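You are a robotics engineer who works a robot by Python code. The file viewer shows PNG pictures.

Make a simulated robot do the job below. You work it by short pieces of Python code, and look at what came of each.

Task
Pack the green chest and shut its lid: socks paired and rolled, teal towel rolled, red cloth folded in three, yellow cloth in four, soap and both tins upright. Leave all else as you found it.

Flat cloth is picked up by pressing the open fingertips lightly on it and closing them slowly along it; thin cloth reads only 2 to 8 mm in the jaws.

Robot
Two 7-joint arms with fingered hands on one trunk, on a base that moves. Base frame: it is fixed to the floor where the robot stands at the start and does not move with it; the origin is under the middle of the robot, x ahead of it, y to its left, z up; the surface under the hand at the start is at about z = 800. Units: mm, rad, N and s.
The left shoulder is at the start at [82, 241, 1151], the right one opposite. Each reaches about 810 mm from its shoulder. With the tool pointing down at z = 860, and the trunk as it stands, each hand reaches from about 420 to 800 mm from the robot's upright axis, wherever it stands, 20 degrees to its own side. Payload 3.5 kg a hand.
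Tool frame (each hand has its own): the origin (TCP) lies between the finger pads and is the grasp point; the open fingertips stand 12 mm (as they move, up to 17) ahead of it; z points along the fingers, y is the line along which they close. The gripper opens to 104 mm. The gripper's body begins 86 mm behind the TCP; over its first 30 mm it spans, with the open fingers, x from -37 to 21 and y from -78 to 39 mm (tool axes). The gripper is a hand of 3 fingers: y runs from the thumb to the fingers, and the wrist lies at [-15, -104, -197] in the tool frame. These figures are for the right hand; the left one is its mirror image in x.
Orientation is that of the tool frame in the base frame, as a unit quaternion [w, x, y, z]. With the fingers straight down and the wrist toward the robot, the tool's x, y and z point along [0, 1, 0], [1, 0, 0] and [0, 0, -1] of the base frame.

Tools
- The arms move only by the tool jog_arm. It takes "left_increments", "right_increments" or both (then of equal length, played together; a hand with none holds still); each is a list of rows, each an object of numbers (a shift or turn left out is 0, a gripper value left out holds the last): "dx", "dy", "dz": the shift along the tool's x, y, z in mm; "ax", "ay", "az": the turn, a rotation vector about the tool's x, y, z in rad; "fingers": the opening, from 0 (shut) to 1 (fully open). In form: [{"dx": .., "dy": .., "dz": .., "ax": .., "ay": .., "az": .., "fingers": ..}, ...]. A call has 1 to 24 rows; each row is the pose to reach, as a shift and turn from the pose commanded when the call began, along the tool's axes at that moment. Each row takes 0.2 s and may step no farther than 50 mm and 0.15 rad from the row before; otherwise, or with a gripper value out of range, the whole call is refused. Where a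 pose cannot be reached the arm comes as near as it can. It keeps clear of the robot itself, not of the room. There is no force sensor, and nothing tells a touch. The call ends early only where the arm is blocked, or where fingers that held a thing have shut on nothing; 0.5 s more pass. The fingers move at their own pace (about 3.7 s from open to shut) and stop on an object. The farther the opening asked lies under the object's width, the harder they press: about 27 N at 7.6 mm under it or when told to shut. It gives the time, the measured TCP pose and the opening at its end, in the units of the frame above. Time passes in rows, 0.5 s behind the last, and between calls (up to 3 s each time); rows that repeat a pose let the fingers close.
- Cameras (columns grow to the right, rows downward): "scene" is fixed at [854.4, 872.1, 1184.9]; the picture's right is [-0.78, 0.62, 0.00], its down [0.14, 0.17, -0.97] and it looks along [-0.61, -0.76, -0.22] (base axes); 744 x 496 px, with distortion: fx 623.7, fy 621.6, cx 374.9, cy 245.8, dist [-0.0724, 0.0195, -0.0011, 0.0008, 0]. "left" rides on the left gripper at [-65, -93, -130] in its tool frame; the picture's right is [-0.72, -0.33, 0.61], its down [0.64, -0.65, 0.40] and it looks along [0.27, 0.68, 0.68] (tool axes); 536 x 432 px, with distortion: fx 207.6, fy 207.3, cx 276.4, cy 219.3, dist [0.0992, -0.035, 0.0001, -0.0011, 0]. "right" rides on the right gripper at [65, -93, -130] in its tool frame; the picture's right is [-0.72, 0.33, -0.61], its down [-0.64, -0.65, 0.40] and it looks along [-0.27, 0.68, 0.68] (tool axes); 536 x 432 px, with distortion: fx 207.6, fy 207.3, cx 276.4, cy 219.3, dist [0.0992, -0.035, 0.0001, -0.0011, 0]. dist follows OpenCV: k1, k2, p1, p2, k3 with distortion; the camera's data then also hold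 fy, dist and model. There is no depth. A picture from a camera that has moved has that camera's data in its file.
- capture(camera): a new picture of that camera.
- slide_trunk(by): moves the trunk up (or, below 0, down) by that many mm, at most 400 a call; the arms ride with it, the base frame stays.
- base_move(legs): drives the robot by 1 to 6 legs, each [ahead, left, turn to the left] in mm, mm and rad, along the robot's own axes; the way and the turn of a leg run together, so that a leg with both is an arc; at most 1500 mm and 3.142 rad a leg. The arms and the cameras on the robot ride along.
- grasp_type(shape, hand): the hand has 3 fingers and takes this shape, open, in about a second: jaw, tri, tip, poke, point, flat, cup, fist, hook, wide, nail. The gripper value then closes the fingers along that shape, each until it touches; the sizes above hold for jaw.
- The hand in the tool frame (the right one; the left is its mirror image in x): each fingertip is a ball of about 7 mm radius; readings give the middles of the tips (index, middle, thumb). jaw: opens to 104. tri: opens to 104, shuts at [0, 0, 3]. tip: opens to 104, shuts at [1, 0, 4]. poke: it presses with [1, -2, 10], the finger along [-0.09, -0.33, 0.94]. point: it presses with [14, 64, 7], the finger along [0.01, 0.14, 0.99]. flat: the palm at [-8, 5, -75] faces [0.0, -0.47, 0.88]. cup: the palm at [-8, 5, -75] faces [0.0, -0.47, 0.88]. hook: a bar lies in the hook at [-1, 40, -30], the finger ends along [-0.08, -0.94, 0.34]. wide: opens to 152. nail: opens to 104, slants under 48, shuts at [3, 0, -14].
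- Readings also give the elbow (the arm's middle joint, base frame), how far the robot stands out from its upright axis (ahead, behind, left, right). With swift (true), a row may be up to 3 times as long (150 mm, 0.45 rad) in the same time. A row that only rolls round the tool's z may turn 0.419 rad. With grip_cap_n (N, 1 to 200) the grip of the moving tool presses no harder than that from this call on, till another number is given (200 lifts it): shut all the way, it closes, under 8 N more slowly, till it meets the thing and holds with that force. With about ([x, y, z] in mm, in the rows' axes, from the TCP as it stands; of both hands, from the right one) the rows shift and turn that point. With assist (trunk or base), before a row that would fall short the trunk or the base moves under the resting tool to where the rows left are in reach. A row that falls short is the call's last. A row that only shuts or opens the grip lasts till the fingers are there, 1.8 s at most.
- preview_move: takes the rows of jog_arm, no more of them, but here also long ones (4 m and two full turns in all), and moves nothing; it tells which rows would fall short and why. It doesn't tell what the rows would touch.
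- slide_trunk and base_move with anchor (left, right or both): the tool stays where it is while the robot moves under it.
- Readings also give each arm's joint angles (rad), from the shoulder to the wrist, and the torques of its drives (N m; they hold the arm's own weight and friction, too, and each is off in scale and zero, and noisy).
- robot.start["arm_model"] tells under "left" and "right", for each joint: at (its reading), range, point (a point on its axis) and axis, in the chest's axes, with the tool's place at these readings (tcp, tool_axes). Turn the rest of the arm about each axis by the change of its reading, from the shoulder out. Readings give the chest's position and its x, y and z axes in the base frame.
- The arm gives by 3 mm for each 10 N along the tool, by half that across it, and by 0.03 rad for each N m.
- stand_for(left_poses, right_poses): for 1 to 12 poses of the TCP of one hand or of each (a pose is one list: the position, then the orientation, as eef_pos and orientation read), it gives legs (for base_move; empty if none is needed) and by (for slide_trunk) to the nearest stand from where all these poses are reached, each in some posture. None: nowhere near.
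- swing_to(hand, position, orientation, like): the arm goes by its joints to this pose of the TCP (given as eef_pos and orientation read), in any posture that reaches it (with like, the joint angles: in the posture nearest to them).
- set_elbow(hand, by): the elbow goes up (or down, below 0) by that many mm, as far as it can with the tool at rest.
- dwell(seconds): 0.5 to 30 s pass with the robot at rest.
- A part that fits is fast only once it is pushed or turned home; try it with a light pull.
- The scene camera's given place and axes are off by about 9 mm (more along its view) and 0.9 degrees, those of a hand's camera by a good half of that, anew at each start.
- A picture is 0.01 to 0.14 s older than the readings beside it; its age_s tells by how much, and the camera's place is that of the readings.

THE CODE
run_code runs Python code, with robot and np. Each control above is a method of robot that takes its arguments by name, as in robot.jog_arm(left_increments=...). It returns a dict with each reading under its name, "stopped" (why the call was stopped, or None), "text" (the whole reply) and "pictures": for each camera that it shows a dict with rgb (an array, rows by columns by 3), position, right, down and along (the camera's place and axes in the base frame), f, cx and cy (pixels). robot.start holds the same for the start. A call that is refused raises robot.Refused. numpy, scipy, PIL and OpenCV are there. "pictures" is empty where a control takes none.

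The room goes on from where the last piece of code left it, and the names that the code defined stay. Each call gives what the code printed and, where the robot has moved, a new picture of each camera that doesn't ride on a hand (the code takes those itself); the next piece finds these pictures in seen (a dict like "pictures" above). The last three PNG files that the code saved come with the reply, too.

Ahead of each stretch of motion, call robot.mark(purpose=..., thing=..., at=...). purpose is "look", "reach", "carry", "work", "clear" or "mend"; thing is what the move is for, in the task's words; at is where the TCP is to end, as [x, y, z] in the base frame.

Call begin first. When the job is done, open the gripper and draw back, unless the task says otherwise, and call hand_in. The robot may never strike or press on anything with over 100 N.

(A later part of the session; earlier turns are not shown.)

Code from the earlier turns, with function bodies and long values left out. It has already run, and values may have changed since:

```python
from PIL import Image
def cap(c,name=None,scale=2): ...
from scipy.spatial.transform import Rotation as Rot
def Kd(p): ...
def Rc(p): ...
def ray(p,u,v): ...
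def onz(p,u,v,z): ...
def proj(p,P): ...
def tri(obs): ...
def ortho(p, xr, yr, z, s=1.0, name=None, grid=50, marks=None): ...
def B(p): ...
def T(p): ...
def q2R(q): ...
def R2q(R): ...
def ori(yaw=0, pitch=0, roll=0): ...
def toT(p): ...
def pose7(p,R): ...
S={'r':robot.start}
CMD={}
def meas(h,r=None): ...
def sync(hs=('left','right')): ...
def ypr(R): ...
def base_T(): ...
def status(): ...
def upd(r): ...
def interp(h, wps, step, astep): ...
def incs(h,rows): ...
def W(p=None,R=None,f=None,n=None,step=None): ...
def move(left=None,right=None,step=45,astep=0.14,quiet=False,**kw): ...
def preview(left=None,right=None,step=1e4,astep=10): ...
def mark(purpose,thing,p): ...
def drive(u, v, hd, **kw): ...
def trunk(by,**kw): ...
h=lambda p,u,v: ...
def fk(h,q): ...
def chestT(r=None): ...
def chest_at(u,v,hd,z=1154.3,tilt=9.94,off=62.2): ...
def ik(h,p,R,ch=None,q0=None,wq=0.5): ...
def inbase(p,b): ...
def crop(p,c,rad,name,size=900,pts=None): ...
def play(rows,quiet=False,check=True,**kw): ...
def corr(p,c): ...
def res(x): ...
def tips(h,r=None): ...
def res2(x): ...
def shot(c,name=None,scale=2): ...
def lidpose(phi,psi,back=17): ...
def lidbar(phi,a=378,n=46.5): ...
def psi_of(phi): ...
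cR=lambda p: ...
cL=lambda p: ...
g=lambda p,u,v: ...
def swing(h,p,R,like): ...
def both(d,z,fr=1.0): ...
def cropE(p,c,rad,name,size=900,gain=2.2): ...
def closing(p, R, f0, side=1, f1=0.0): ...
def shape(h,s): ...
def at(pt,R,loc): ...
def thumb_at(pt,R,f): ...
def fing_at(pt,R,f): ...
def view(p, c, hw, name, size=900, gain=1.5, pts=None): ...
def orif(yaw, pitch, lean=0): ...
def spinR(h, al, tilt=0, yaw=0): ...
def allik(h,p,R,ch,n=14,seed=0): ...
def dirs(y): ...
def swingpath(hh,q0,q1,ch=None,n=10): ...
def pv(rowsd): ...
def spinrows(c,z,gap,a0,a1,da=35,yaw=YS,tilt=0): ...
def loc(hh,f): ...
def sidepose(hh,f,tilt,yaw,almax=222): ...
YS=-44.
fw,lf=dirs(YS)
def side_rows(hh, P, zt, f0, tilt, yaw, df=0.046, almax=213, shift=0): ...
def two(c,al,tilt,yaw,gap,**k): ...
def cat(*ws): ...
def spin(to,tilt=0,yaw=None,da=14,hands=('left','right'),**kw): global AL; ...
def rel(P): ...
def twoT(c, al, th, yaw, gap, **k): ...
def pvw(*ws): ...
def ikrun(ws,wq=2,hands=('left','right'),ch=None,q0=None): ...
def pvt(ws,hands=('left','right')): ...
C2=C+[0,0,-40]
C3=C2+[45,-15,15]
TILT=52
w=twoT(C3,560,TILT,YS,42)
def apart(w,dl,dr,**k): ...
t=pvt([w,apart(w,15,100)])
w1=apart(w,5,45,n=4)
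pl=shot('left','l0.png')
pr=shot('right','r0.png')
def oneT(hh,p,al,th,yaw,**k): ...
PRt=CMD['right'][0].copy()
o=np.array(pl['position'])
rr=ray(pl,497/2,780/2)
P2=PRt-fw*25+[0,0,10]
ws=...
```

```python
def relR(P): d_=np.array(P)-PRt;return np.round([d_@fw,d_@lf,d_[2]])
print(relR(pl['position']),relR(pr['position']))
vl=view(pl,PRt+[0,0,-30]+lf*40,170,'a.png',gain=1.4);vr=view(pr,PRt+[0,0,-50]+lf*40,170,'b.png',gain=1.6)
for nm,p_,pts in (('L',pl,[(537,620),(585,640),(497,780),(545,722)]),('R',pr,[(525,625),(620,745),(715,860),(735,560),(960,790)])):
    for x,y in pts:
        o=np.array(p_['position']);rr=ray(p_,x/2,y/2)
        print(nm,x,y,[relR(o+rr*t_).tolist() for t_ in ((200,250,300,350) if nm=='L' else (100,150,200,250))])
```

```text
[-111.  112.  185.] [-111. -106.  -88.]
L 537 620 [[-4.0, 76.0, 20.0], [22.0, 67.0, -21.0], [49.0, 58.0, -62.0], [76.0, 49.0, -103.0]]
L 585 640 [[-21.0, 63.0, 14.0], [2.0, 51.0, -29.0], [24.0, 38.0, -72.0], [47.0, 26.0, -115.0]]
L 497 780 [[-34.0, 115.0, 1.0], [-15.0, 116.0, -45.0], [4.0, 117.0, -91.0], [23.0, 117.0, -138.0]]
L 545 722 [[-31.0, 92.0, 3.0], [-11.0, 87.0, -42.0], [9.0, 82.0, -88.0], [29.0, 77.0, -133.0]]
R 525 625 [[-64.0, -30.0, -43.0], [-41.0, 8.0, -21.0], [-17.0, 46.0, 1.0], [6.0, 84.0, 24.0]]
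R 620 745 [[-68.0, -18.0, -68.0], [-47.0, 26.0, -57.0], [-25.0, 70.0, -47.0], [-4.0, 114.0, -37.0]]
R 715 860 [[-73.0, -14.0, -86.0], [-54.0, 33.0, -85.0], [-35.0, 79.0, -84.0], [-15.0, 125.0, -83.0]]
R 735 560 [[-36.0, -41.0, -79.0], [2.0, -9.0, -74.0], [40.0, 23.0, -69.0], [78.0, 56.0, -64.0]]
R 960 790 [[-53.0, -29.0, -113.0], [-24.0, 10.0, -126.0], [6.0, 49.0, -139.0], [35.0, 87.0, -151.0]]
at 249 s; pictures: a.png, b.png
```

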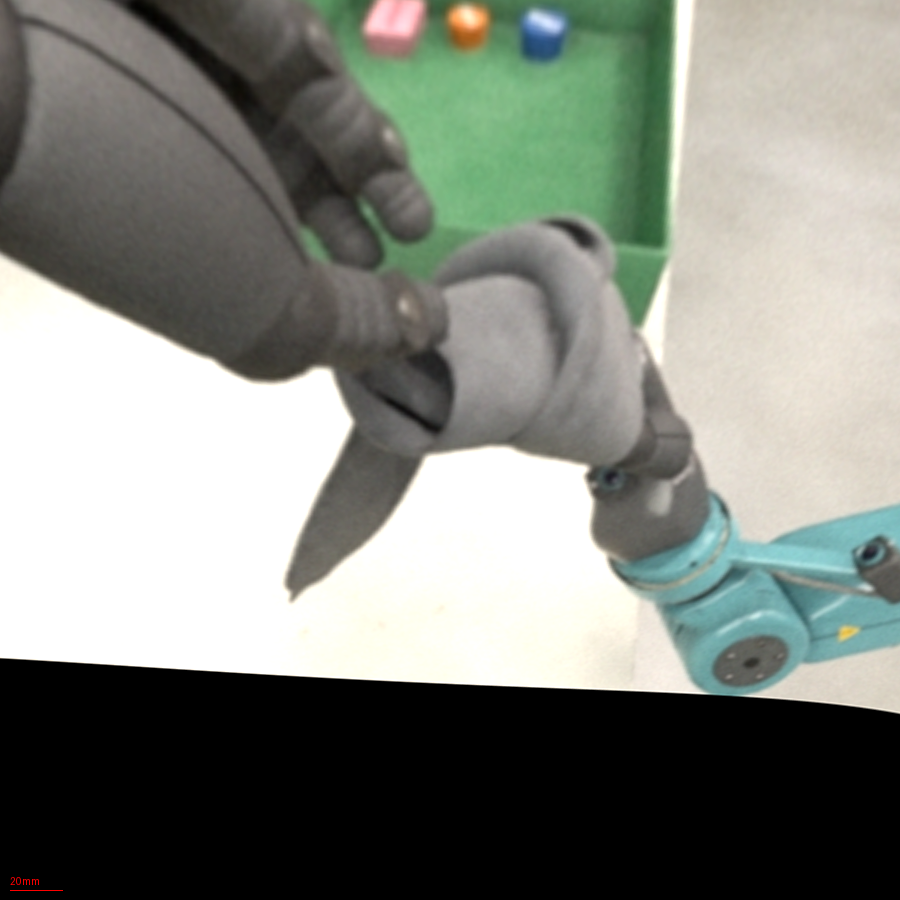

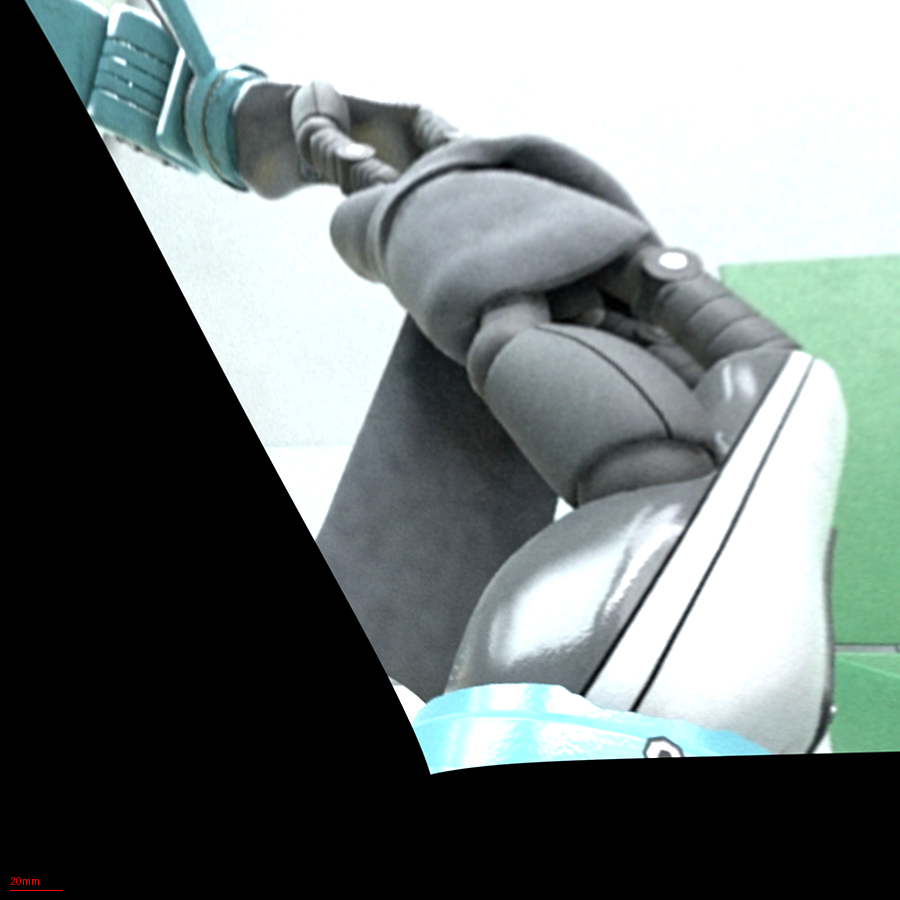

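```python
P2=PRt-fw*22+[0,0,10]
ws=[oneT('right',PRt,570,35,YS),oneT('right',P2,595,20,YS)]+[oneT('right',P2,a_,20,YS) for a_ in np.linspace(615,686,4)]
print(pvt([{'right':w} for w in ws],('right',)))
mark('work','socks',P2)
move(right=ws);AL=686
pl=shot('left','l0.png'); pr=shot('right','r0.png')
```

```text
every row is in reach
t 255.7 stopped None base [ 113.  1018.5  -36.5] chest [ 160.  981. 1157.] trunk [-251.0, 503.0]
  left [ 582.4  702.5 1160.6] [-60.1  11.9 -36.1] w 12.1 err [-0.   0.2  0.1] elb [ 526. 1128. 1372.] q [ 2.69  0.38 -2.57  1.65 -2.71 -0.36 -0.53]
  right [ 527.4  677.  1097.8] [ 149.    31.4 -113.5] w 2.3 err [ 0.1  0.  -0.2] elb [ 215.  556. 1053.] q [ 1.38  0.32 -1.41  0.81 -2.81 -1.73 -3.02]
at 256 s; pictures: scene, l0.png, r0.png
```

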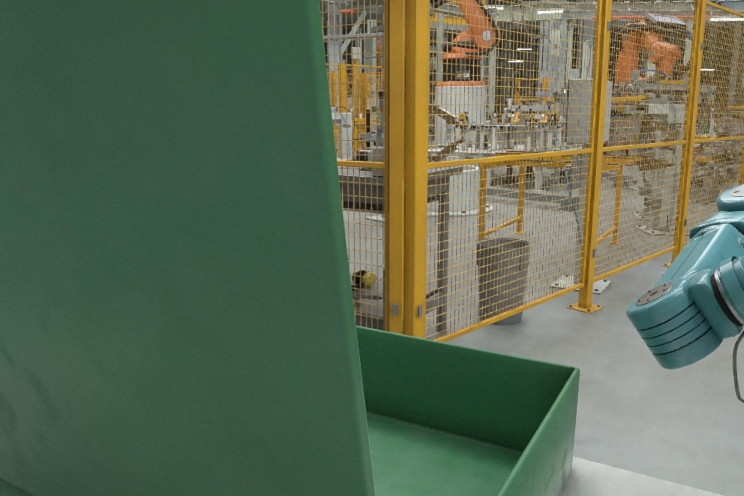

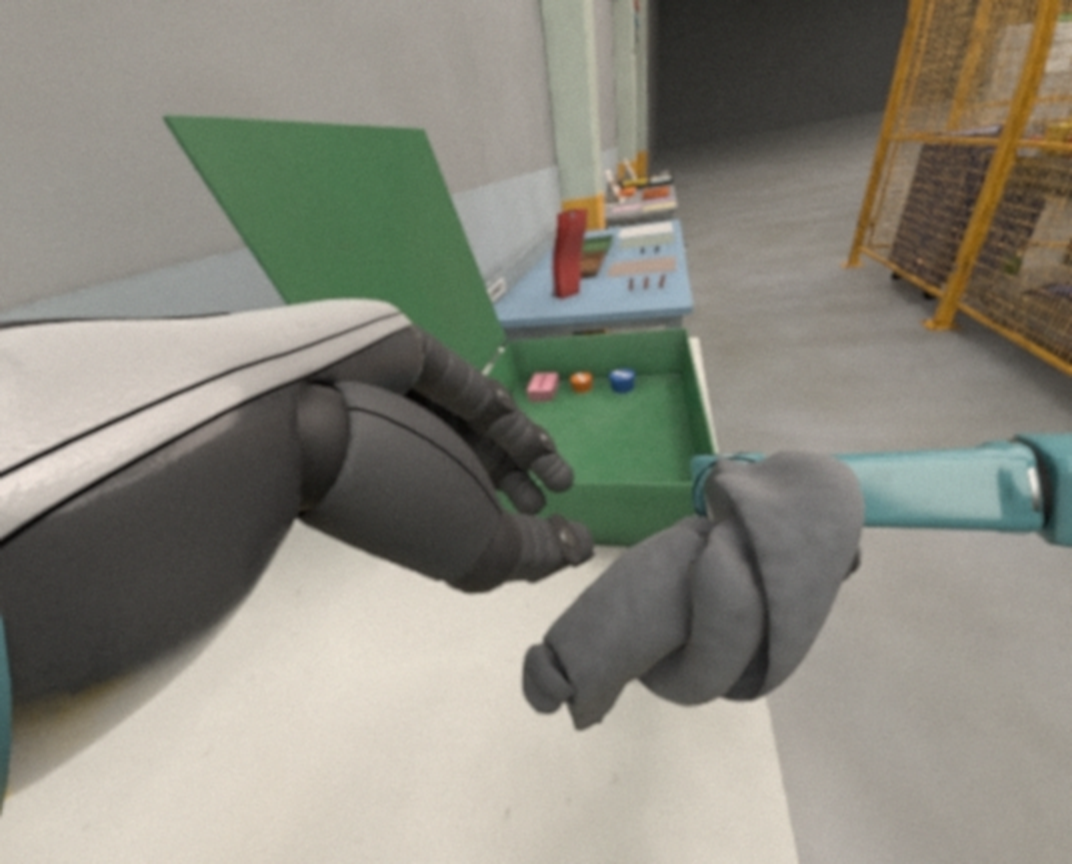

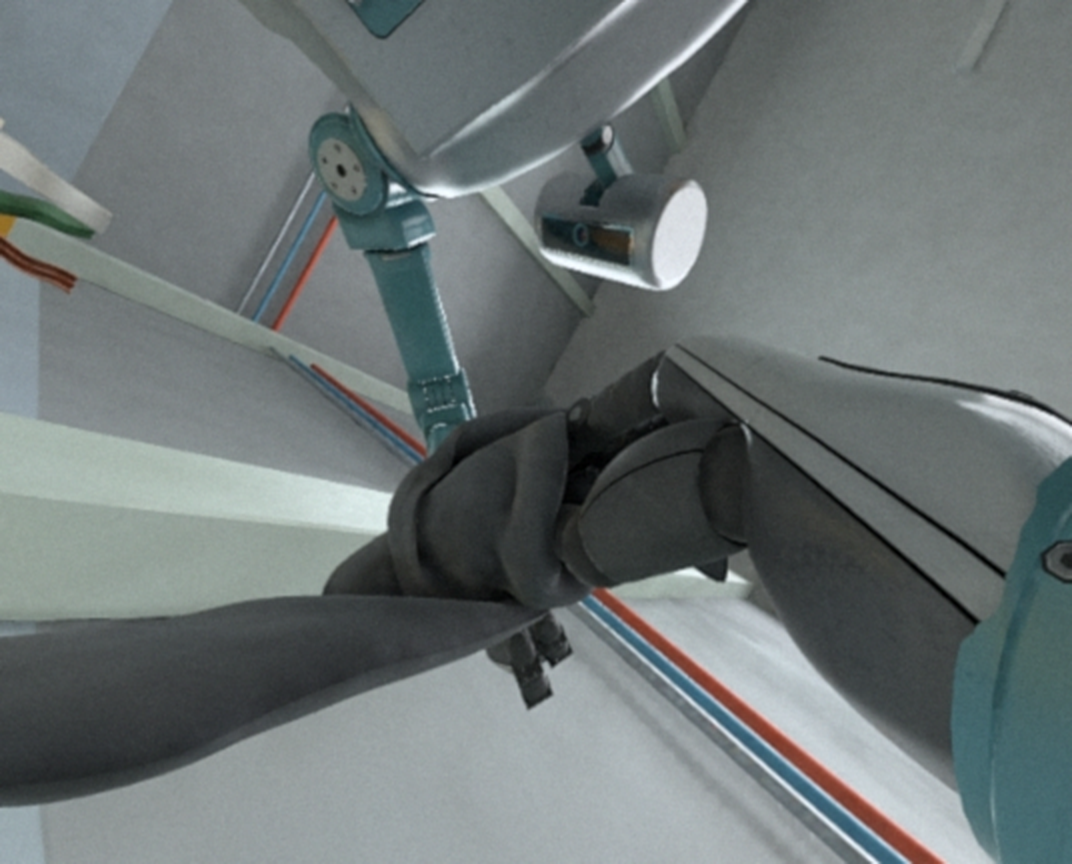

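```python
PRt=CMD['right'][0].copy()
print(relR(pl['position']),relR(pr['position']))
vl=view(pl,PRt+[0,0,-30]+lf*40,120,'a.png',gain=1.5);vr=view(pr,PRt+[0,0,-60]+lf*40,150,'b.png',gain=2.2)
for nm,p_,pts in (('L',pl,[(700,520),(560,640),(540,690),(585,728),(690,700),(750,700),(800,452)]),('R',pr,[(550,610),(325,590),(250,600),(0,635),(0,805),(300,700),(725,580)])):
    for x,y in pts:
        o=np.array(p_['position']);rr=ray(p_,x/2,y/2)
        print(nm,x,y,[relR(o+rr*t_).tolist() for t_ in ((200,250,300,350) if nm=='L' else (120,160,200,240))])
```

```text
[-89. 112. 175.] [  42.  -91. -145.]
L 700 520 [[-3.0, -1.0, 35.0], [18.0, -30.0, -0.0], [40.0, -58.0, -36.0], [61.0, -86.0, -71.0]]
L 560 640 [[7.0, 72.0, 5.0], [31.0, 62.0, -38.0], [56.0, 52.0, -80.0], [80.0, 42.0, -123.0]]
L 540 690 [[-0.0, 88.0, -2.0], [22.0, 82.0, -47.0], [44.0, 76.0, -91.0], [66.0, 70.0, -136.0]]
L 585 728 [[-19.0, 80.0, -9.0], [-1.0, 72.0, -55.0], [16.0, 64.0, -102.0], [34.0, 56.0, -148.0]]
L 690 700 [[-37.0, 43.0, -5.0], [-24.0, 26.0, -50.0], [-11.0, 8.0, -95.0], [2.0, -9.0, -140.0]]
L 750 700 [[-51.0, 27.0, -2.0], [-41.0, 6.0, -46.0], [-31.0, -15.0, -90.0], [-22.0, -37.0, -134.0]]
L 800 452 [[-20.0, -38.0, 62.0], [-2.0, -75.0, 34.0], [15.0, -112.0, 5.0], [32.0, -150.0, -23.0]]
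R 550 610 [[37.0, -27.0, -43.0], [35.0, -5.0, -10.0], [33.0, 16.0, 24.0], [31.0, 37.0, 58.0]]
R 325 590 [[25.0, 10.0, -82.0], [19.0, 44.0, -61.0], [13.0, 77.0, -40.0], [8.0, 111.0, -19.0]]
R 250 600 [[26.0, 17.0, -94.0], [20.0, 53.0, -77.0], [14.0, 88.0, -60.0], [9.0, 124.0, -43.0]]
R 0 635 [[29.0, 27.0, -125.0], [24.0, 66.0, -119.0], [20.0, 105.0, -112.0], [15.0, 144.0, -106.0]]
R 0 805 [[53.0, 26.0, -121.0], [57.0, 65.0, -112.0], [61.0, 104.0, -104.0], [65.0, 143.0, -96.0]]
R 300 700 [[46.0, 12.0, -83.0], [48.0, 47.0, -63.0], [49.0, 81.0, -42.0], [50.0, 115.0, -22.0]]
R 725 580 [[36.0, -69.0, -27.0], [34.0, -62.0, 12.0], [32.0, -54.0, 52.0], [30.0, -47.0, 91.0]]
at 256 s; pictures: a.png, b.png
```

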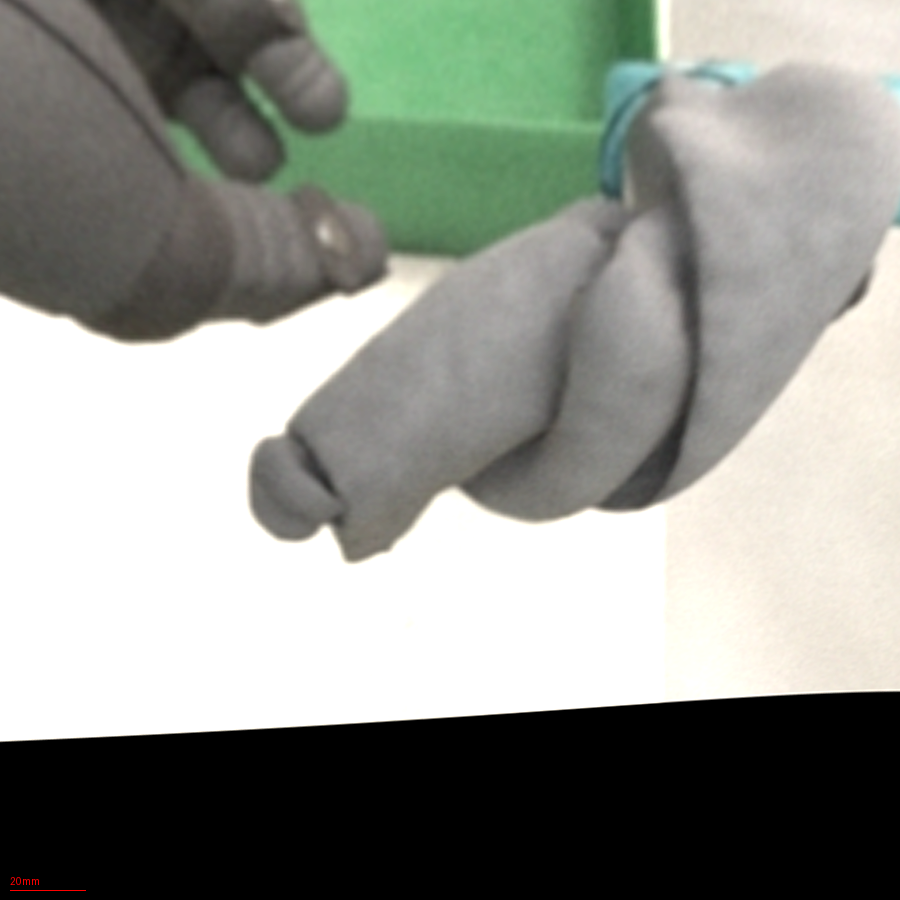

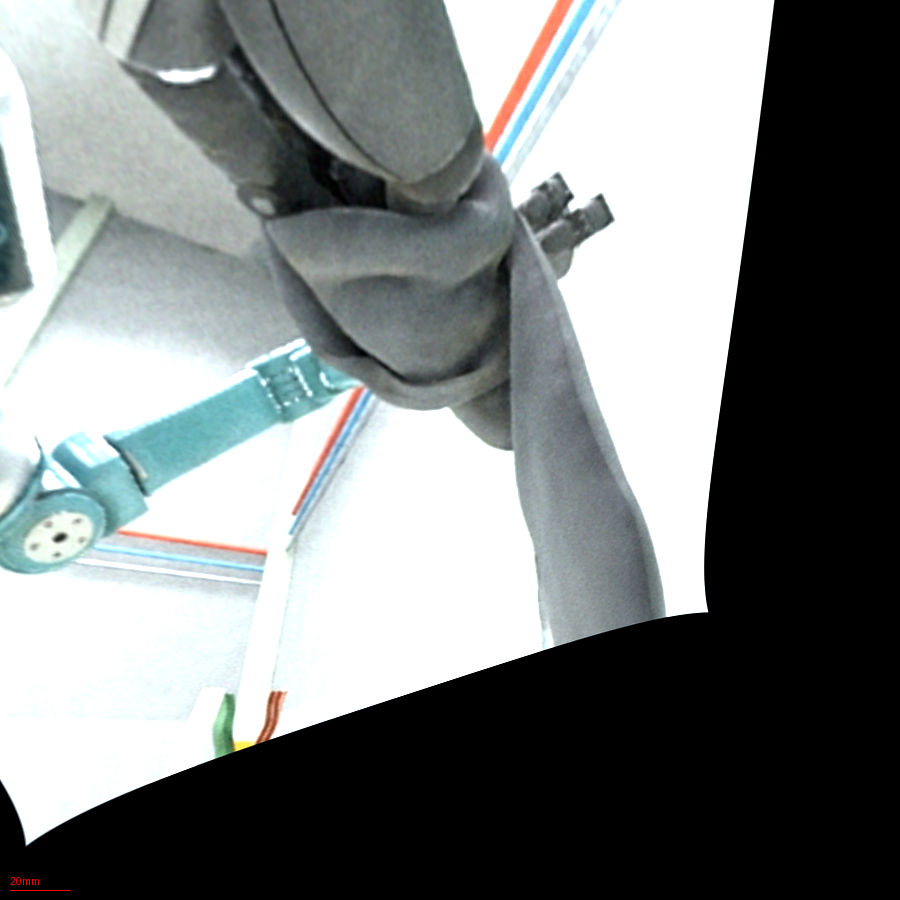

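```python
def bp(a_,l_,z,b=None):
    b=base_T() if b is None else b;f_,s_=dirs(b[2]);return np.array([b[0],b[1],z])+f_*a_+s_*l_
PH=bp(520,230,1080);RH=ori(-45,10,0)
qg,e,_=ik('left',PH,RH,None,[1.9,0.6,-1.6,1.8,1.35,-0.97,0.55]);print(PH.round(),qg.round(2),e)
swingpath('left',S['r']['left_joint angles'],qg)
```

```text
[ 668.  894. 1080.] [ 2.04  1.1  -1.54  2.16  1.18 -1.25  0.99] 0.0017720217352378185
0.0 tcp [ 582.  702. 1161.] cam [ 542.  819. 1282.] wr [ 627.  882. 1286.] fing [ 611.  651. 1173.]
0.1 tcp [ 527.  688. 1210.] cam [ 555.  816. 1322.] wr [ 619.  882. 1271.] fing [ 562.  640. 1206.]
0.2 tcp [ 512.  686. 1279.] cam [ 593.  824. 1343.] wr [ 611.  885. 1260.] fing [ 541.  638. 1259.]
0.3 tcp [ 539.  698. 1344.] cam [ 639.  839. 1337.] wr [ 605.  892. 1253.] fing [ 553.  647. 1315.]
0.4 tcp [ 599.  721. 1382.] cam [ 675.  854. 1304.] wr [ 599.  900. 1249.] fing [ 594.  667. 1356.]
0.5 tcp [ 671.  750. 1381.] cam [ 689.  868. 1257.] wr [ 594.  912. 1247.] fing [ 653.  694. 1370.]
0.6 tcp [ 733.  781. 1343.] cam [ 678.  880. 1211.] wr [ 591.  926. 1247.] fing [ 714.  725. 1350.]
0.7 tcp [ 768.  812. 1276.] cam [ 648.  890. 1180.] wr [ 588.  942. 1249.] fing [ 760.  757. 1300.]
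0.8 tcp [ 767.  839. 1200.] cam [ 609.  900. 1168.] wr [ 586.  960. 1251.] fing [ 777.  789. 1231.]
0.9 tcp [ 731.  866. 1130.] cam [ 571.  913. 1174.] wr [ 584.  980. 1253.] fing [ 760.  820. 1156.]
1.0 tcp [ 668.  894. 1080.] cam [ 541.  929. 1192.] wr [ 582. 1001. 1256.] fing [ 710.  852. 1090.]
at 256 s; pictures: none, as the robot has not moved
```

```python
mark('mend','socks',PH)
swing('left',PH,RH,[2.0,1.0,-1.55,2.1,1.2,-1.2,0.95])
P3=P2+[25,5,60]
ws=[oneT('right',P2+[10,0,25],640,8,YS),oneT('right',P3,600,0,YS)]+[oneT('right',P3,a_,0,YS) for a_ in range(560,280,-40)]+[oneT('right',P3,280,-8,YS),oneT('right',P3,245,-18,YS),oneT('right',P3,213,-30,YS)]
print(pvt([{'right':w} for w in ws],('right',)));ikrun([{'right':w} for w in ws],hands=('right',))
```

```text
goal [ 2.03  1.1  -1.54  2.16  1.18 -1.26  0.99] 0.0 path [[521.0, 691.0, 1314.0], [671.0, 750.0, 1381.0], [772.0, 826.0, 1238.0]]
t 261.3 stopped None base [ 113.  1018.5  -36.5] chest [ 160.  981. 1156.] trunk [-251.0, 503.0]
  left [ 667.9  894.1 1080. ] [-45.   10.1  -0.2] w 12.1 err [0. 0. 0.] elb [ 597. 1275. 1195.] q [ 1.99  1.1  -1.48  2.16  1.17 -1.27  0.98]
  right [ 527.5  677.3 1097.9] [ 149.    31.6 -113.5] w 2.3 err [ 0.2  0.3 -0.1] elb [ 215.  556. 1053.] q [ 1.38  0.32 -1.41  0.81 -2.81 -1.73 -3.01]
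right hand would fall short: row 5, 6, 7, 8, 9 (row 5: joint 5, 7 at its end (1 is at the shoulder); short by 
right [ 1.37  0.53 -1.49  1.27 -2.44 -1.22 -2.5 ] 0.0 elb [ 162.  520. 1057.] wr [435. 524. 996.] cam [ 423.  628. 1003.]
right [ 1.42  0.71 -1.44  1.72 -1.94 -0.6  -2.37] 0.0 elb [ 117.  495. 1079.] wr [ 387.  567. 1060.] cam [ 388.  660. 1110.]
right [ 1.79  0.79 -1.79  2.   -0.83 -0.54 -2.64] 0.1 elb [ 102.  482. 1159.] wr [ 348.  605. 1108.] cam [ 383.  665. 1187.]
right [ 2.29  0.72 -2.14  2.05 -0.06 -0.35 -2.42] 0.1 elb [  98.  503. 1266.] wr [ 341.  612. 1179.] cam [ 415.  634. 1251.]
right [ 2.61  0.5  -2.46  1.85  0.24  0.24 -1.87] 0.0 elb [ 111.  558. 1347.] wr [ 368.  585. 1241.] cam [ 469.  582. 1271.]
right [ 2.55  0.35 -2.54  1.49  0.35  0.9  -1.36] 0.0 elb [ 153.  576. 1346.] wr [ 418.  538. 1263.] cam [ 520.  533. 1238.]
right [ 2.32  0.26 -2.52  1.09  0.51  1.45 -0.86] 0.1 elb [ 204.  571. 1295.] wr [ 466.  491. 1237.] cam [ 543.  510. 1168.]
right [ 2.08  0.22 -2.44  0.84  0.76  1.74 -0.29] 0.0 elb [ 235.  566. 1233.] wr [ 490.  468. 1173.] cam [ 529.  524. 1093.]
right [ 1.98  0.28 -2.38  0.97  1.05  1.69  0.17] 0.0 elb [ 229.  551. 1202.] wr [ 480.  478. 1102.] cam [ 483.  568. 1048.]
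right [ 2.09  0.41 -2.44  1.38  1.33  1.38  0.53] 0.0 elb [ 191.  529. 1229.] wr [ 431.  508. 1086.] cam [ 418.  612. 1074.]
right [ 2.31  0.51 -2.51  1.75  1.65  0.98  0.76] 0.0 elb [ 147.  526. 1280.] wr [ 378.  546. 1123.] cam [ 384.  649. 1144.]
right [ 2.59  0.49 -2.55  1.95  2.14  0.49  0.86] 0.0 elb [ 116.  554. 1341.] wr [ 352.  589. 1196.] cam [ 394.  681. 1226.]
at 261 s; pictures: scene
```

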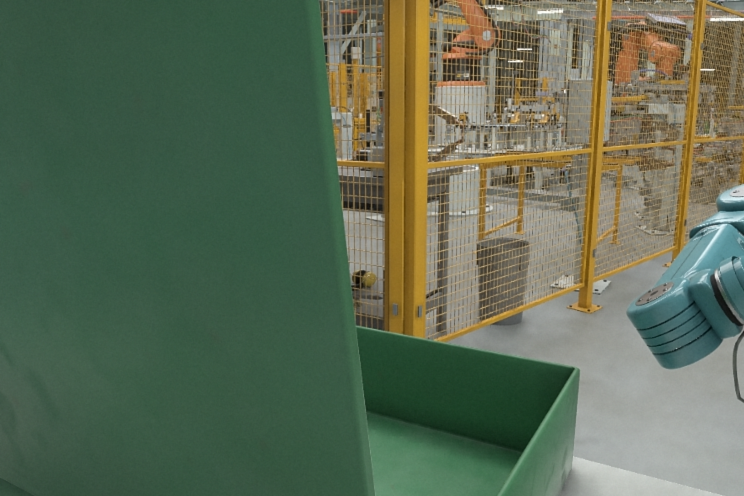

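```python
for th in (0,-8,-16,8):
  for P3 in (P2+[0,14,67],P2+[25,5,60]):
    ws=[oneT('right',P2+[10,0,25],640,8,YS),oneT('right',P3,605,th,YS)]+[oneT('right',P3,a_,th,YS) for a_ in list(range(590,490,-10))+list(range(470,260,-30))]+[oneT('right',P3,255,min(th,-15),YS),oneT('right',P3,213,-30,YS)]
    print(th,P3.round(),len(ws),pvt([{'right':w} for w in ws],('right',)))
```

```text
0 [ 527.  691. 1165.] 21 right hand would fall short: row 12, 13, 14, 15, 16, 17 (row 12: joint 5, 7 at its end (1 is at the shoulder);
0 [ 552.  682. 1158.] 21 right hand would fall short: row 12, 13, 14, 15, 16, 17 (row 12: joint 5, 7 at its end (1 is at the shoulder);
-8 [ 527.  691. 1165.] 21 right hand would fall short: row 12, 13, 14, 15, 16, 17 (row 12: joint 5, 7 at its end (1 is at the shoulder);
-8 [ 552.  682. 1158.] 21 right hand would fall short: row 12, 13, 14, 15, 16, 17 (row 12: joint 5, 7 at its end (1 is at the shoulder);
-16 [ 527.  691. 1165.] 21 right hand would fall short: row 12, 13, 14, 15, 16, 17 (row 12: joint 5, 7 at its end (1 is at the shoulder);
-16 [ 552.  682. 1158.] 21 right hand would fall short: row 12, 13, 14, 15, 16, 17 (row 12: joint 5, 7 at its end (1 is at the shoulder);
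8 [ 527.  691. 1165.] 21 right hand would fall short: row 12, 13, 14, 15, 16, 17, 18 (row 12: joint 5, 7 at its end (1 is at the should
8 [ 552.  682. 1158.] 21 right hand would fall short: row 12, 13, 14, 15, 16, 17, 18 (row 12: joint 5, 7 at its end (1 is at the should
at 263 s; pictures: scene
```

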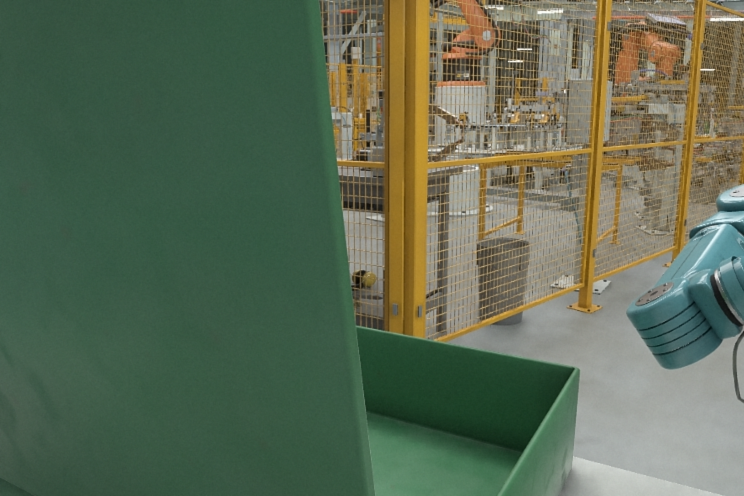

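```python
def incs(h,rows):
    p0,R0=CMD[h];o=[];prev=np.zeros(3)
    for p,R,f in rows:
        d=R0.T@(p-p0);a=Rot.from_matrix(R0.T@R).as_rotvec();n=np.linalg.norm(a)
        if n>1e-6: a=min([a*(1+k*2*np.pi/n) for k in(-2,-1,0,1)],key=lambda x:np.linalg.norm(x-prev))
        prev=a
        e=dict(dx=float(d[0]),dy=float(d[1]),dz=float(d[2]),ax=float(a[0]),ay=float(a[1]),az=float(a[2]))
        if f is not None:e['fingers']=float(f)
        o.append(e)
    return o
P3=P2+[28,5,40]
mark('mend','socks',P3)
move(right=[oneT('right',P2+[10,0,20],645,9,YS),oneT('right',P3,605,0,YS)]);AL=605
spin(335,hands=('right',),da=15)
move(right=[oneT('right',P3,290,-5,YS),oneT('right',P3+[0,0,15],250,-18,YS),oneT('right',P3+[0,0,35],213,-32,YS)]);AL=213
pl=shot('left','l0.png'); pr=shot('right','r0.png')
```

```text
t 266.0 stopped None base [ 113.  1018.5  -36.5] chest [ 160.  981. 1156.] trunk [-251.0, 503.0]
  left [ 668.4  893.7 1079.9] [-45.   10.1   0. ] w 12.1 err [ 0.5 -0.4 -0.1] elb [ 598. 1274. 1195.] q [ 1.99  1.1  -1.48  2.16  1.17 -1.27  0.98]
  right [ 555.3  681.9 1137.7] [-43.4  64.9  89.6] w 2.3 err [ 0.  -0.  -0.3] elb [ 123.  502. 1061.] q [ 1.35  0.67 -1.4   1.64 -2.14 -0.65 -2.3 ]
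t 270.4 stopped None base [ 113.  1018.5  -36.5] chest [ 160.  981. 1157.] trunk [-251.0, 503.0]
  left [ 668.2  893.5 1079.8] [-45.1  10.1   0. ] w 12.1 err [ 0.3 -0.6 -0.2] elb [ 597. 1274. 1196.] q [ 1.99  1.1  -1.48  2.16  1.17 -1.27  0.98]
  right [ 555.4  681.7 1138.3] [136.1  25.3 -90. ] w 2.3 err [ 0.2 -0.3  0.3] elb [ 230.  547. 1172.] q [ 1.85  0.3  -2.08  0.84  0.66  1.66  0.1 ]
right ang err 0.3
t 274.4 stopped None base [ 113.  1018.5  -36.5] chest [ 160.  981. 1158.] trunk [-251.0, 503.0]
  left [ 668.3  893.5 1079.8] [-45.1  10.1   0. ] w 12.1 err [ 0.4 -0.7 -0.2] elb [ 597. 1275. 1196.] q [ 1.99  1.1  -1.48  2.16  1.17 -1.27  0.98]
  right [ 555.4  681.2 1172.6] [-25.1  27.5  53.3] w 2.3 err [ 0.1 -0.7 -0.4] elb [ 100.  526. 1311.] q [ 2.47  0.63 -2.3   1.92  2.35  0.25  0.53]
at 275 s; pictures: scene, l0.png, r0.png
```

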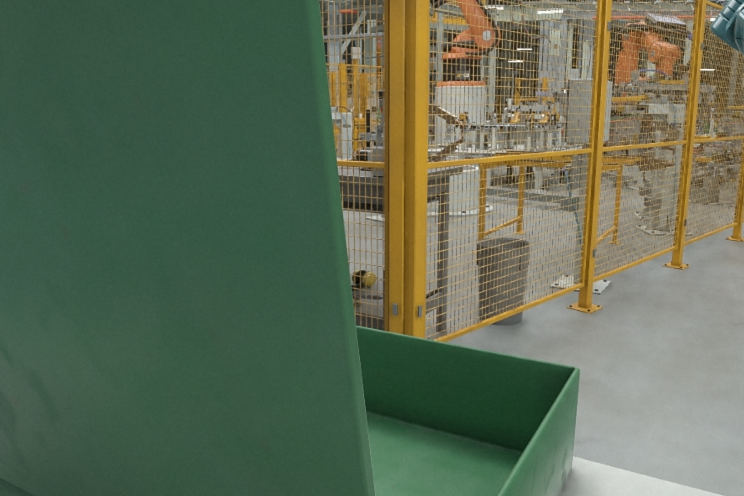

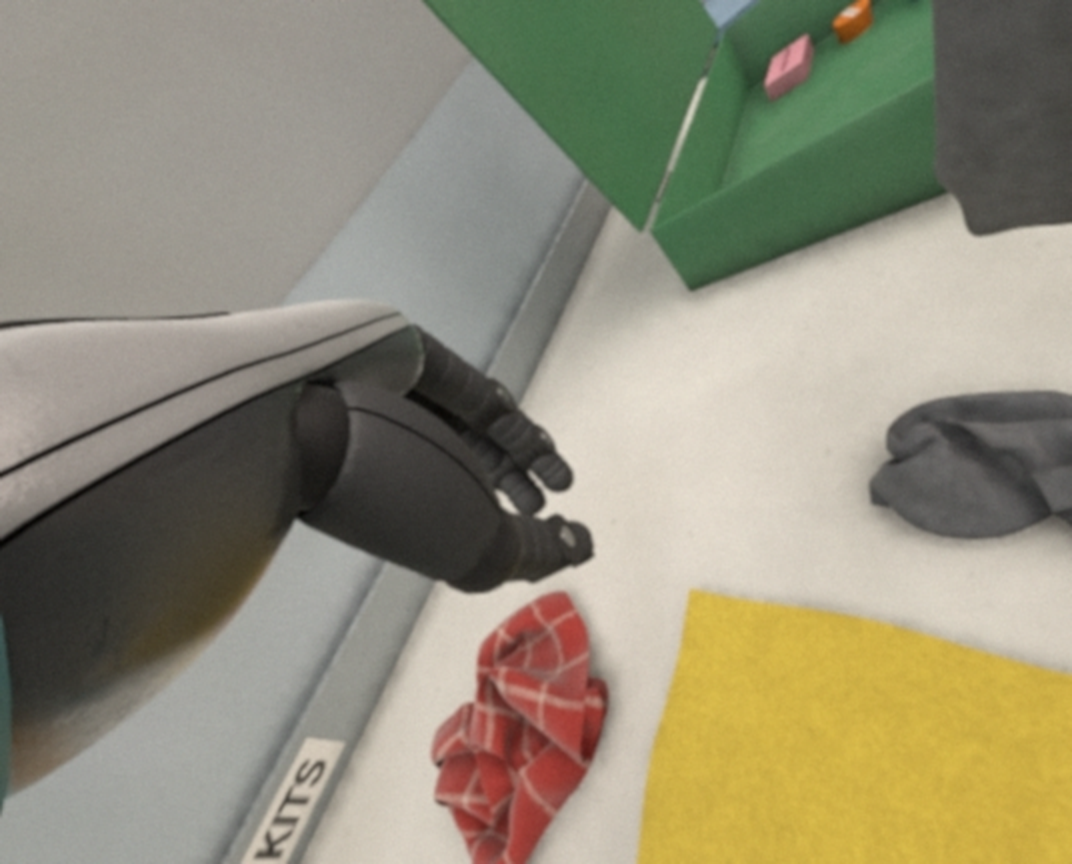

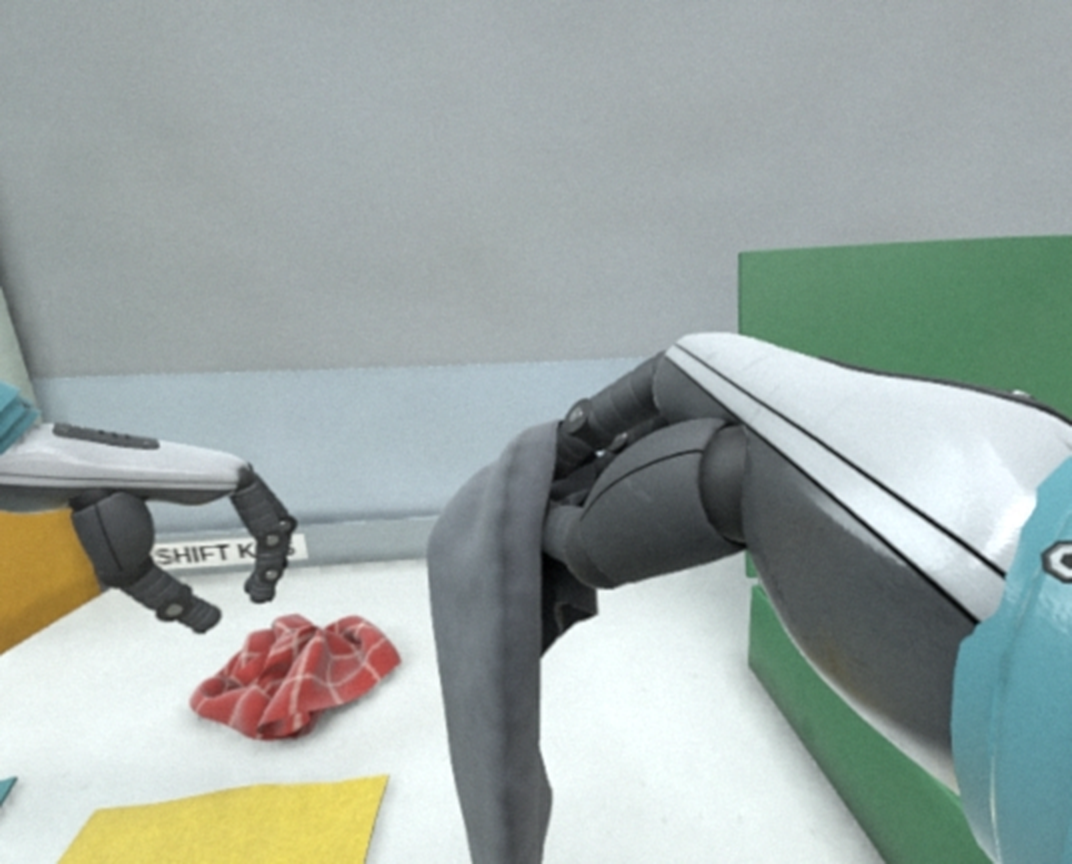

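```python
ortho(pl,(430,1100),(400,1000),808,1.4,'a.png')
PRt=CMD['right'][0].copy()
for al_,th_,dz in ((190,-75,0),(200,-70,0),(180,-85,-20),(230,-70,0)):
    ws=[oneT('right',PRt+[0,0,dz*t],213+(al_-213)*t,-32+(th_+32)*t,YS) for t in (.25,.5,.75,1)]
    print(al_,th_,pvt([{'right':w} for w in ws],('right',)));ikrun([{'right':w} for w in ws],hands=('right',))
```

```text
190 -75 every row is in reach
right [ 2.68  0.47 -2.45  1.89  2.49  0.11  0.61] 0.0 elb [ 107.  572. 1366.] wr [ 364.  608. 1262.] cam [ 415.  699. 1272.]
right [ 2.82  0.3  -2.53  1.81  2.57 -0.08  0.71] 0.0 elb [ 118.  622. 1401.] wr [ 379.  631. 1300.] cam [ 437.  718. 1293.]
right [ 2.88  0.16 -2.55  1.71  2.52 -0.31  0.86] 0.0 elb [ 133.  662. 1416.] wr [ 400.  659. 1332.] cam [ 462.  740. 1306.]
right [ 2.9   0.02 -2.55  1.58  2.52 -0.55  0.93] 0.0 elb [ 154.  700. 1421.] wr [ 426.  692. 1355.] cam [ 490.  762. 1311.]
200 -70 every row is in reach
right [ 2.64  0.51 -2.42  1.89  2.45  0.12  0.58] 0.0 elb [ 105.  561. 1354.] wr [ 363.  602. 1255.] cam [ 411.  695. 1267.]
right [ 2.75  0.38 -2.48  1.83  2.5  -0.03  0.64] 0.0 elb [ 113.  597. 1385.] wr [ 374.  619. 1288.] cam [ 427.  710. 1285.]
right [ 2.83  0.26 -2.51  1.75  2.53 -0.21  0.69] 0.0 elb [ 124.  633. 1405.] wr [ 390.  640. 1317.] cam [ 445.  727. 1297.]
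right [ 2.87  0.13 -2.53  1.65  2.55 -0.39  0.72] 0.0 elb [ 139.  667. 1416.] wr [ 409.  664. 1341.] cam [ 465.  746. 1305.]
180 -85 every row is in reach
right [ 2.73  0.41 -2.5   1.88  2.53  0.08  0.65] 0.0 elb [ 111.  588. 1378.] wr [ 367.  614. 1268.] cam [ 421.  704. 1274.]
right [ 2.84  0.22 -2.55  1.79  2.37 -0.18  0.99] 0.1 elb [ 128.  643. 1409.] wr [ 389.  647. 1308.] cam [ 452.  730. 1293.]
right [ 2.88  0.04 -2.55  1.64  2.43 -0.48  1.05] 0.0 elb [ 153.  691. 1419.] wr [ 420.  687. 1336.] cam [ 488.  758. 1297.]
right [ 2.87 -0.14 -2.55  1.47  2.44 -0.78  1.11] 0.0 elb [ 185.  734. 1412.] wr [ 458.  731. 1348.] cam [ 525.  785. 1288.]
230 -70 every row is in reach
right [ 2.52  0.6  -2.29  1.87  2.31  0.08  0.5 ] 0.0 elb [ 102.  536. 1325.] wr [ 365.  591. 1247.] cam [ 404.  688. 1256.]
right [ 2.53  0.57 -2.23  1.79  2.28 -0.12  0.43] 0.0 elb [ 107.  541. 1330.] wr [ 377.  595. 1276.] cam [ 410.  694. 1266.]
right [ 2.52  0.53 -2.16  1.7   2.29 -0.33  0.32] 0.0 elb [ 119.  549. 1335.] wr [ 392.  602. 1303.] cam [ 418.  700. 1276.]
right [ 2.51  0.46 -2.1   1.59  2.31 -0.53  0.2 ] 0.0 elb [ 135.  560. 1340.] wr [ 410.  611. 1328.] cam [ 426.  706. 1285.]
at 278 s; pictures: scene, a.png
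```

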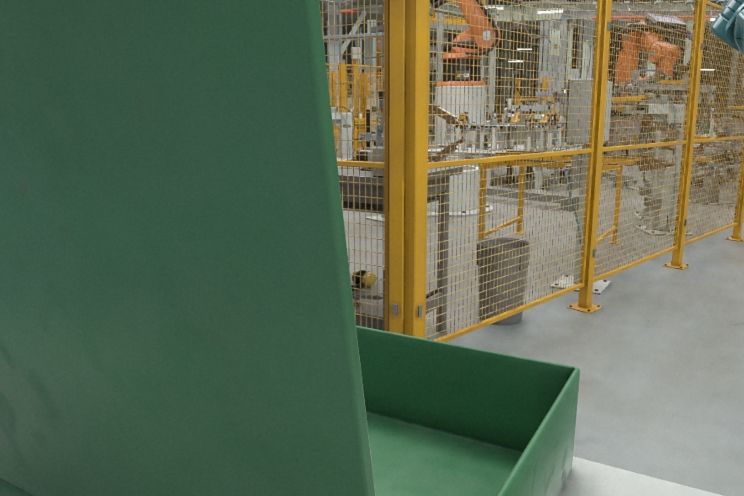

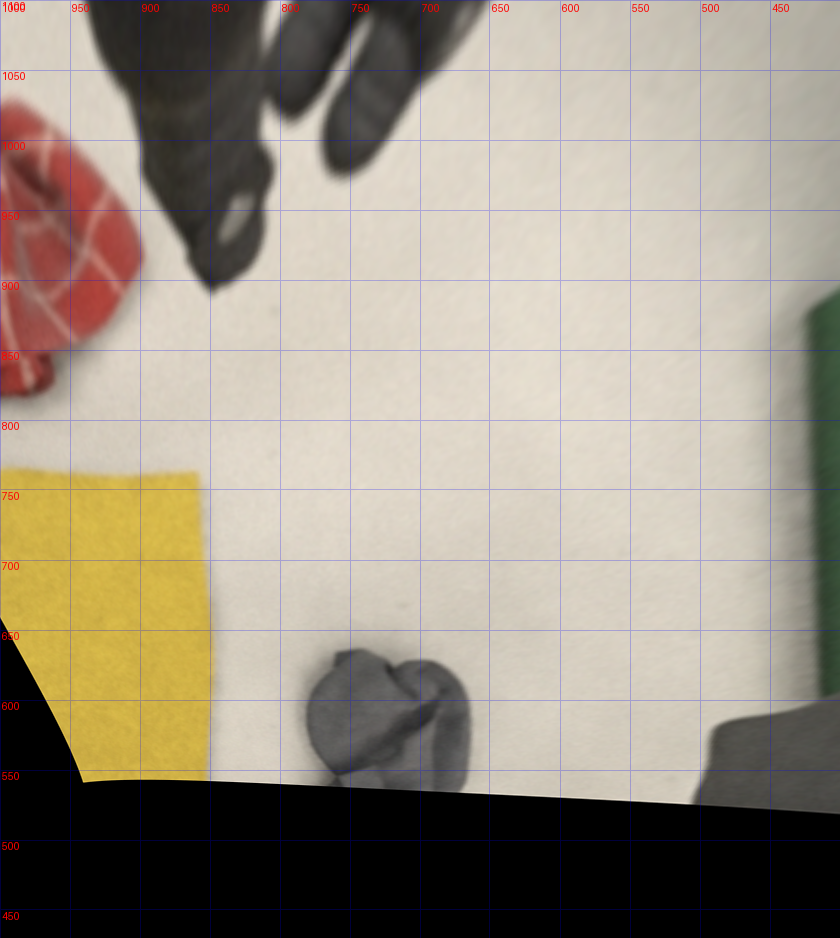

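```python
wr=oneT('right',[610,545,1165],200,-72,YS)
wl=W([585,790,990],ori(-45,-4,0),f=0.55)
print(pvt([{'right':wr,'left':wl}]))
mark('mend','socks',wl['p'])
move(right=[wr|{'n':7}],left=[wl|{'n':7}])
pl=shot('left','l0.png'); pr=shot('right','r0.png')
ortho(pl,(430,730),(580,880),812,3,'a.png')
```

```text
every row is in reach
t 279.4 stopped None base [ 113.  1018.6  -36.5] chest [ 160.  981. 1157.] trunk [-251.0, 503.0]
  left [584.8 790.2 989.5] [-45.   -3.9   0.3] w 57.3 err [-0.2  0.2 -0.5] elb [ 619. 1129. 1182.] q [ 1.85  0.62 -1.57  1.97  1.13 -1.4   1.25]
  right [ 609.4  545.1 1165.2] [-24.6   5.9  16.8] w 2.3 err [-0.6  0.1  0.2] elb [ 192.  573. 1312.] q [ 2.36  0.3  -2.14  1.04  2.21 -0.8   0.46]
at 280 s; pictures: scene, l0.png, r0.png, a.png
```

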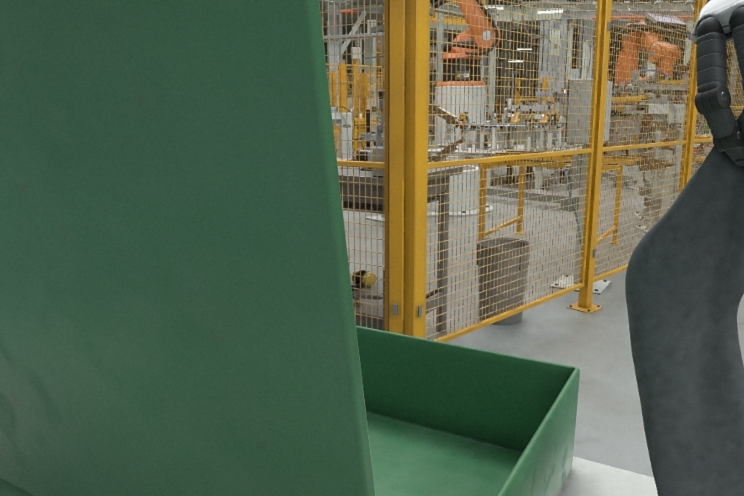

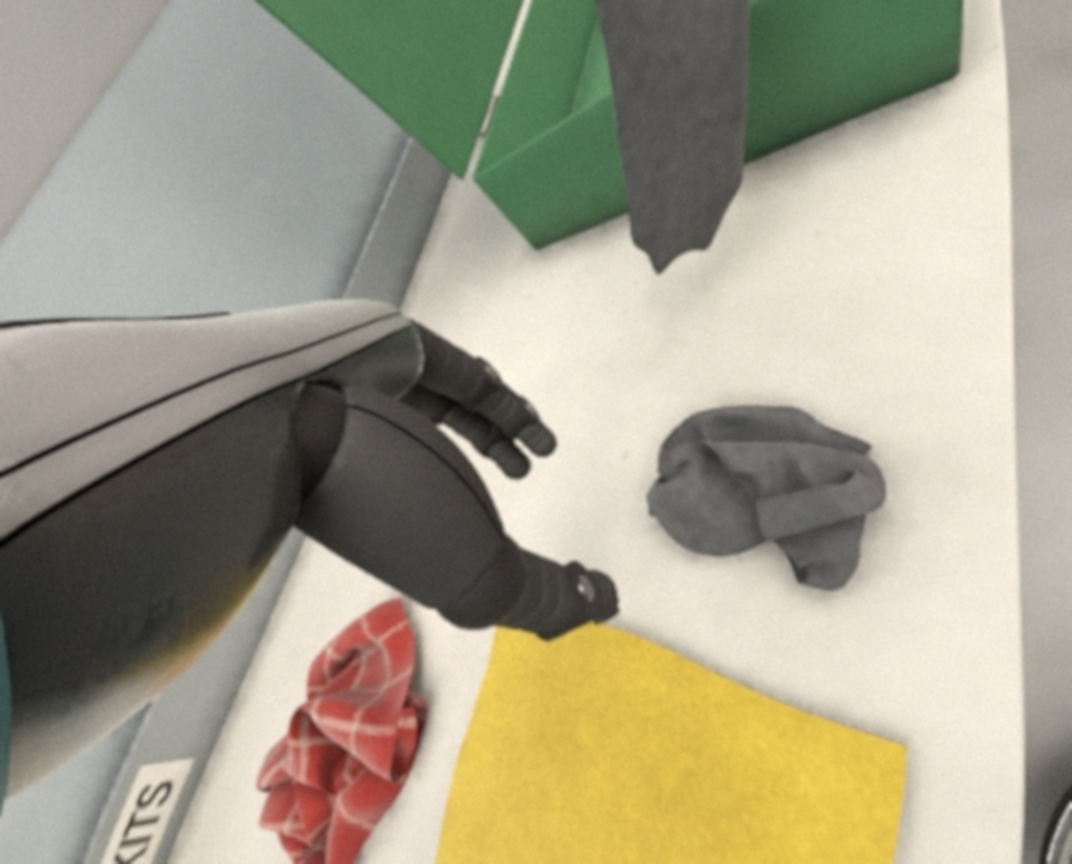

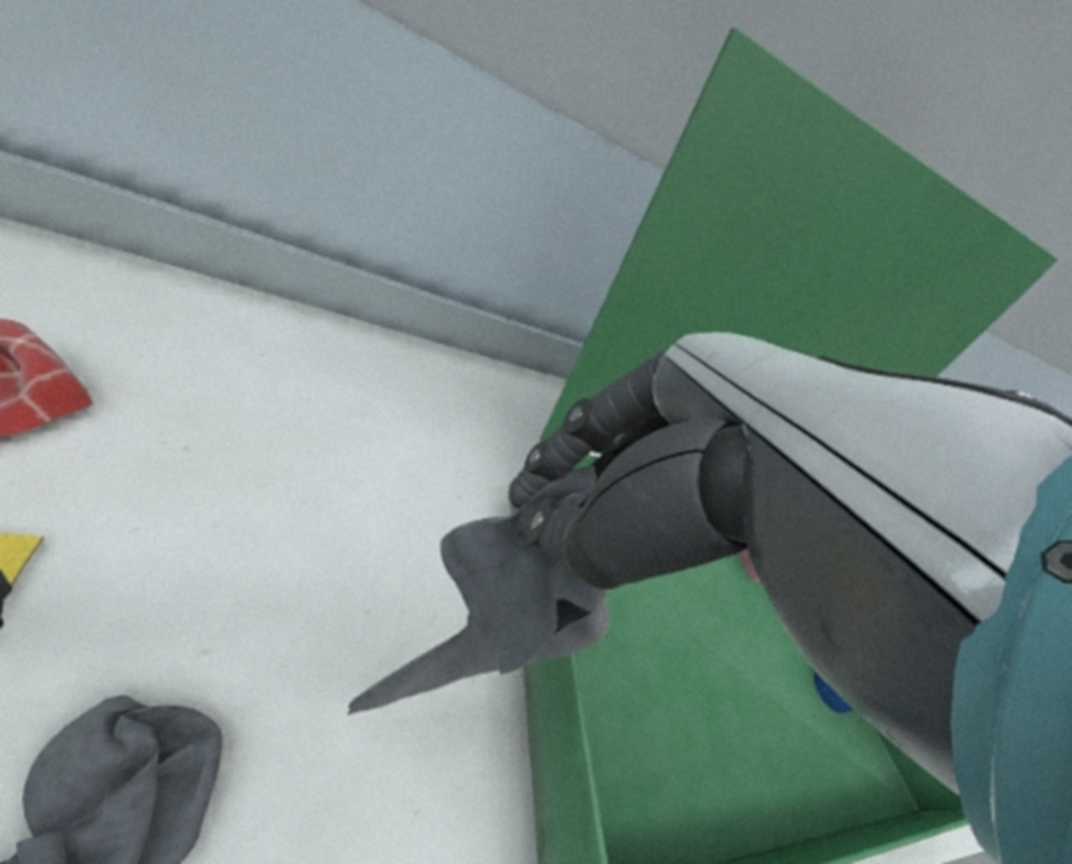

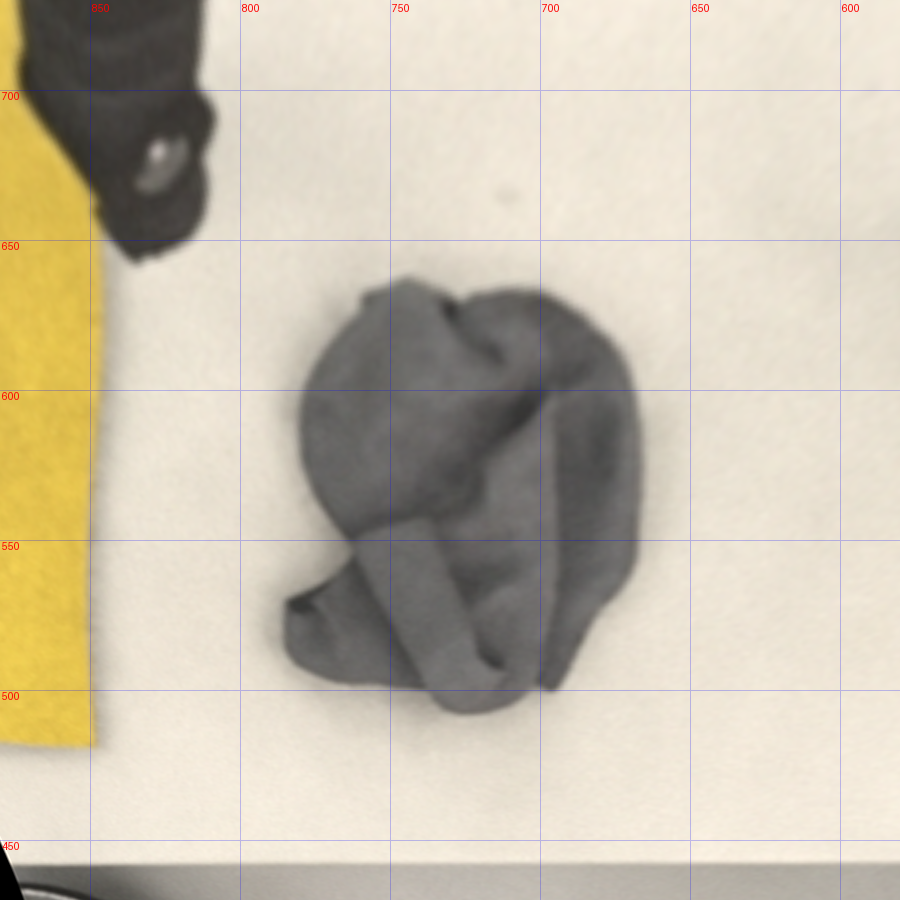

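```python
def enh(name,lo=20,hi=140):
    im=np.array(Image.open(name)).astype(float);Image.fromarray(np.clip((im-lo)/(hi-lo)*255,0,255).astype(np.uint8)).save(name)
vl=view(pl,(565,725,812),95,'a.png',gain=1);enh('a.png',50,135)
vr=view(pr,(565,725,812),95,'b.png',gain=1);enh('b.png',50,135)
```

```text
at 280 s; pictures: a.png, b.png
```

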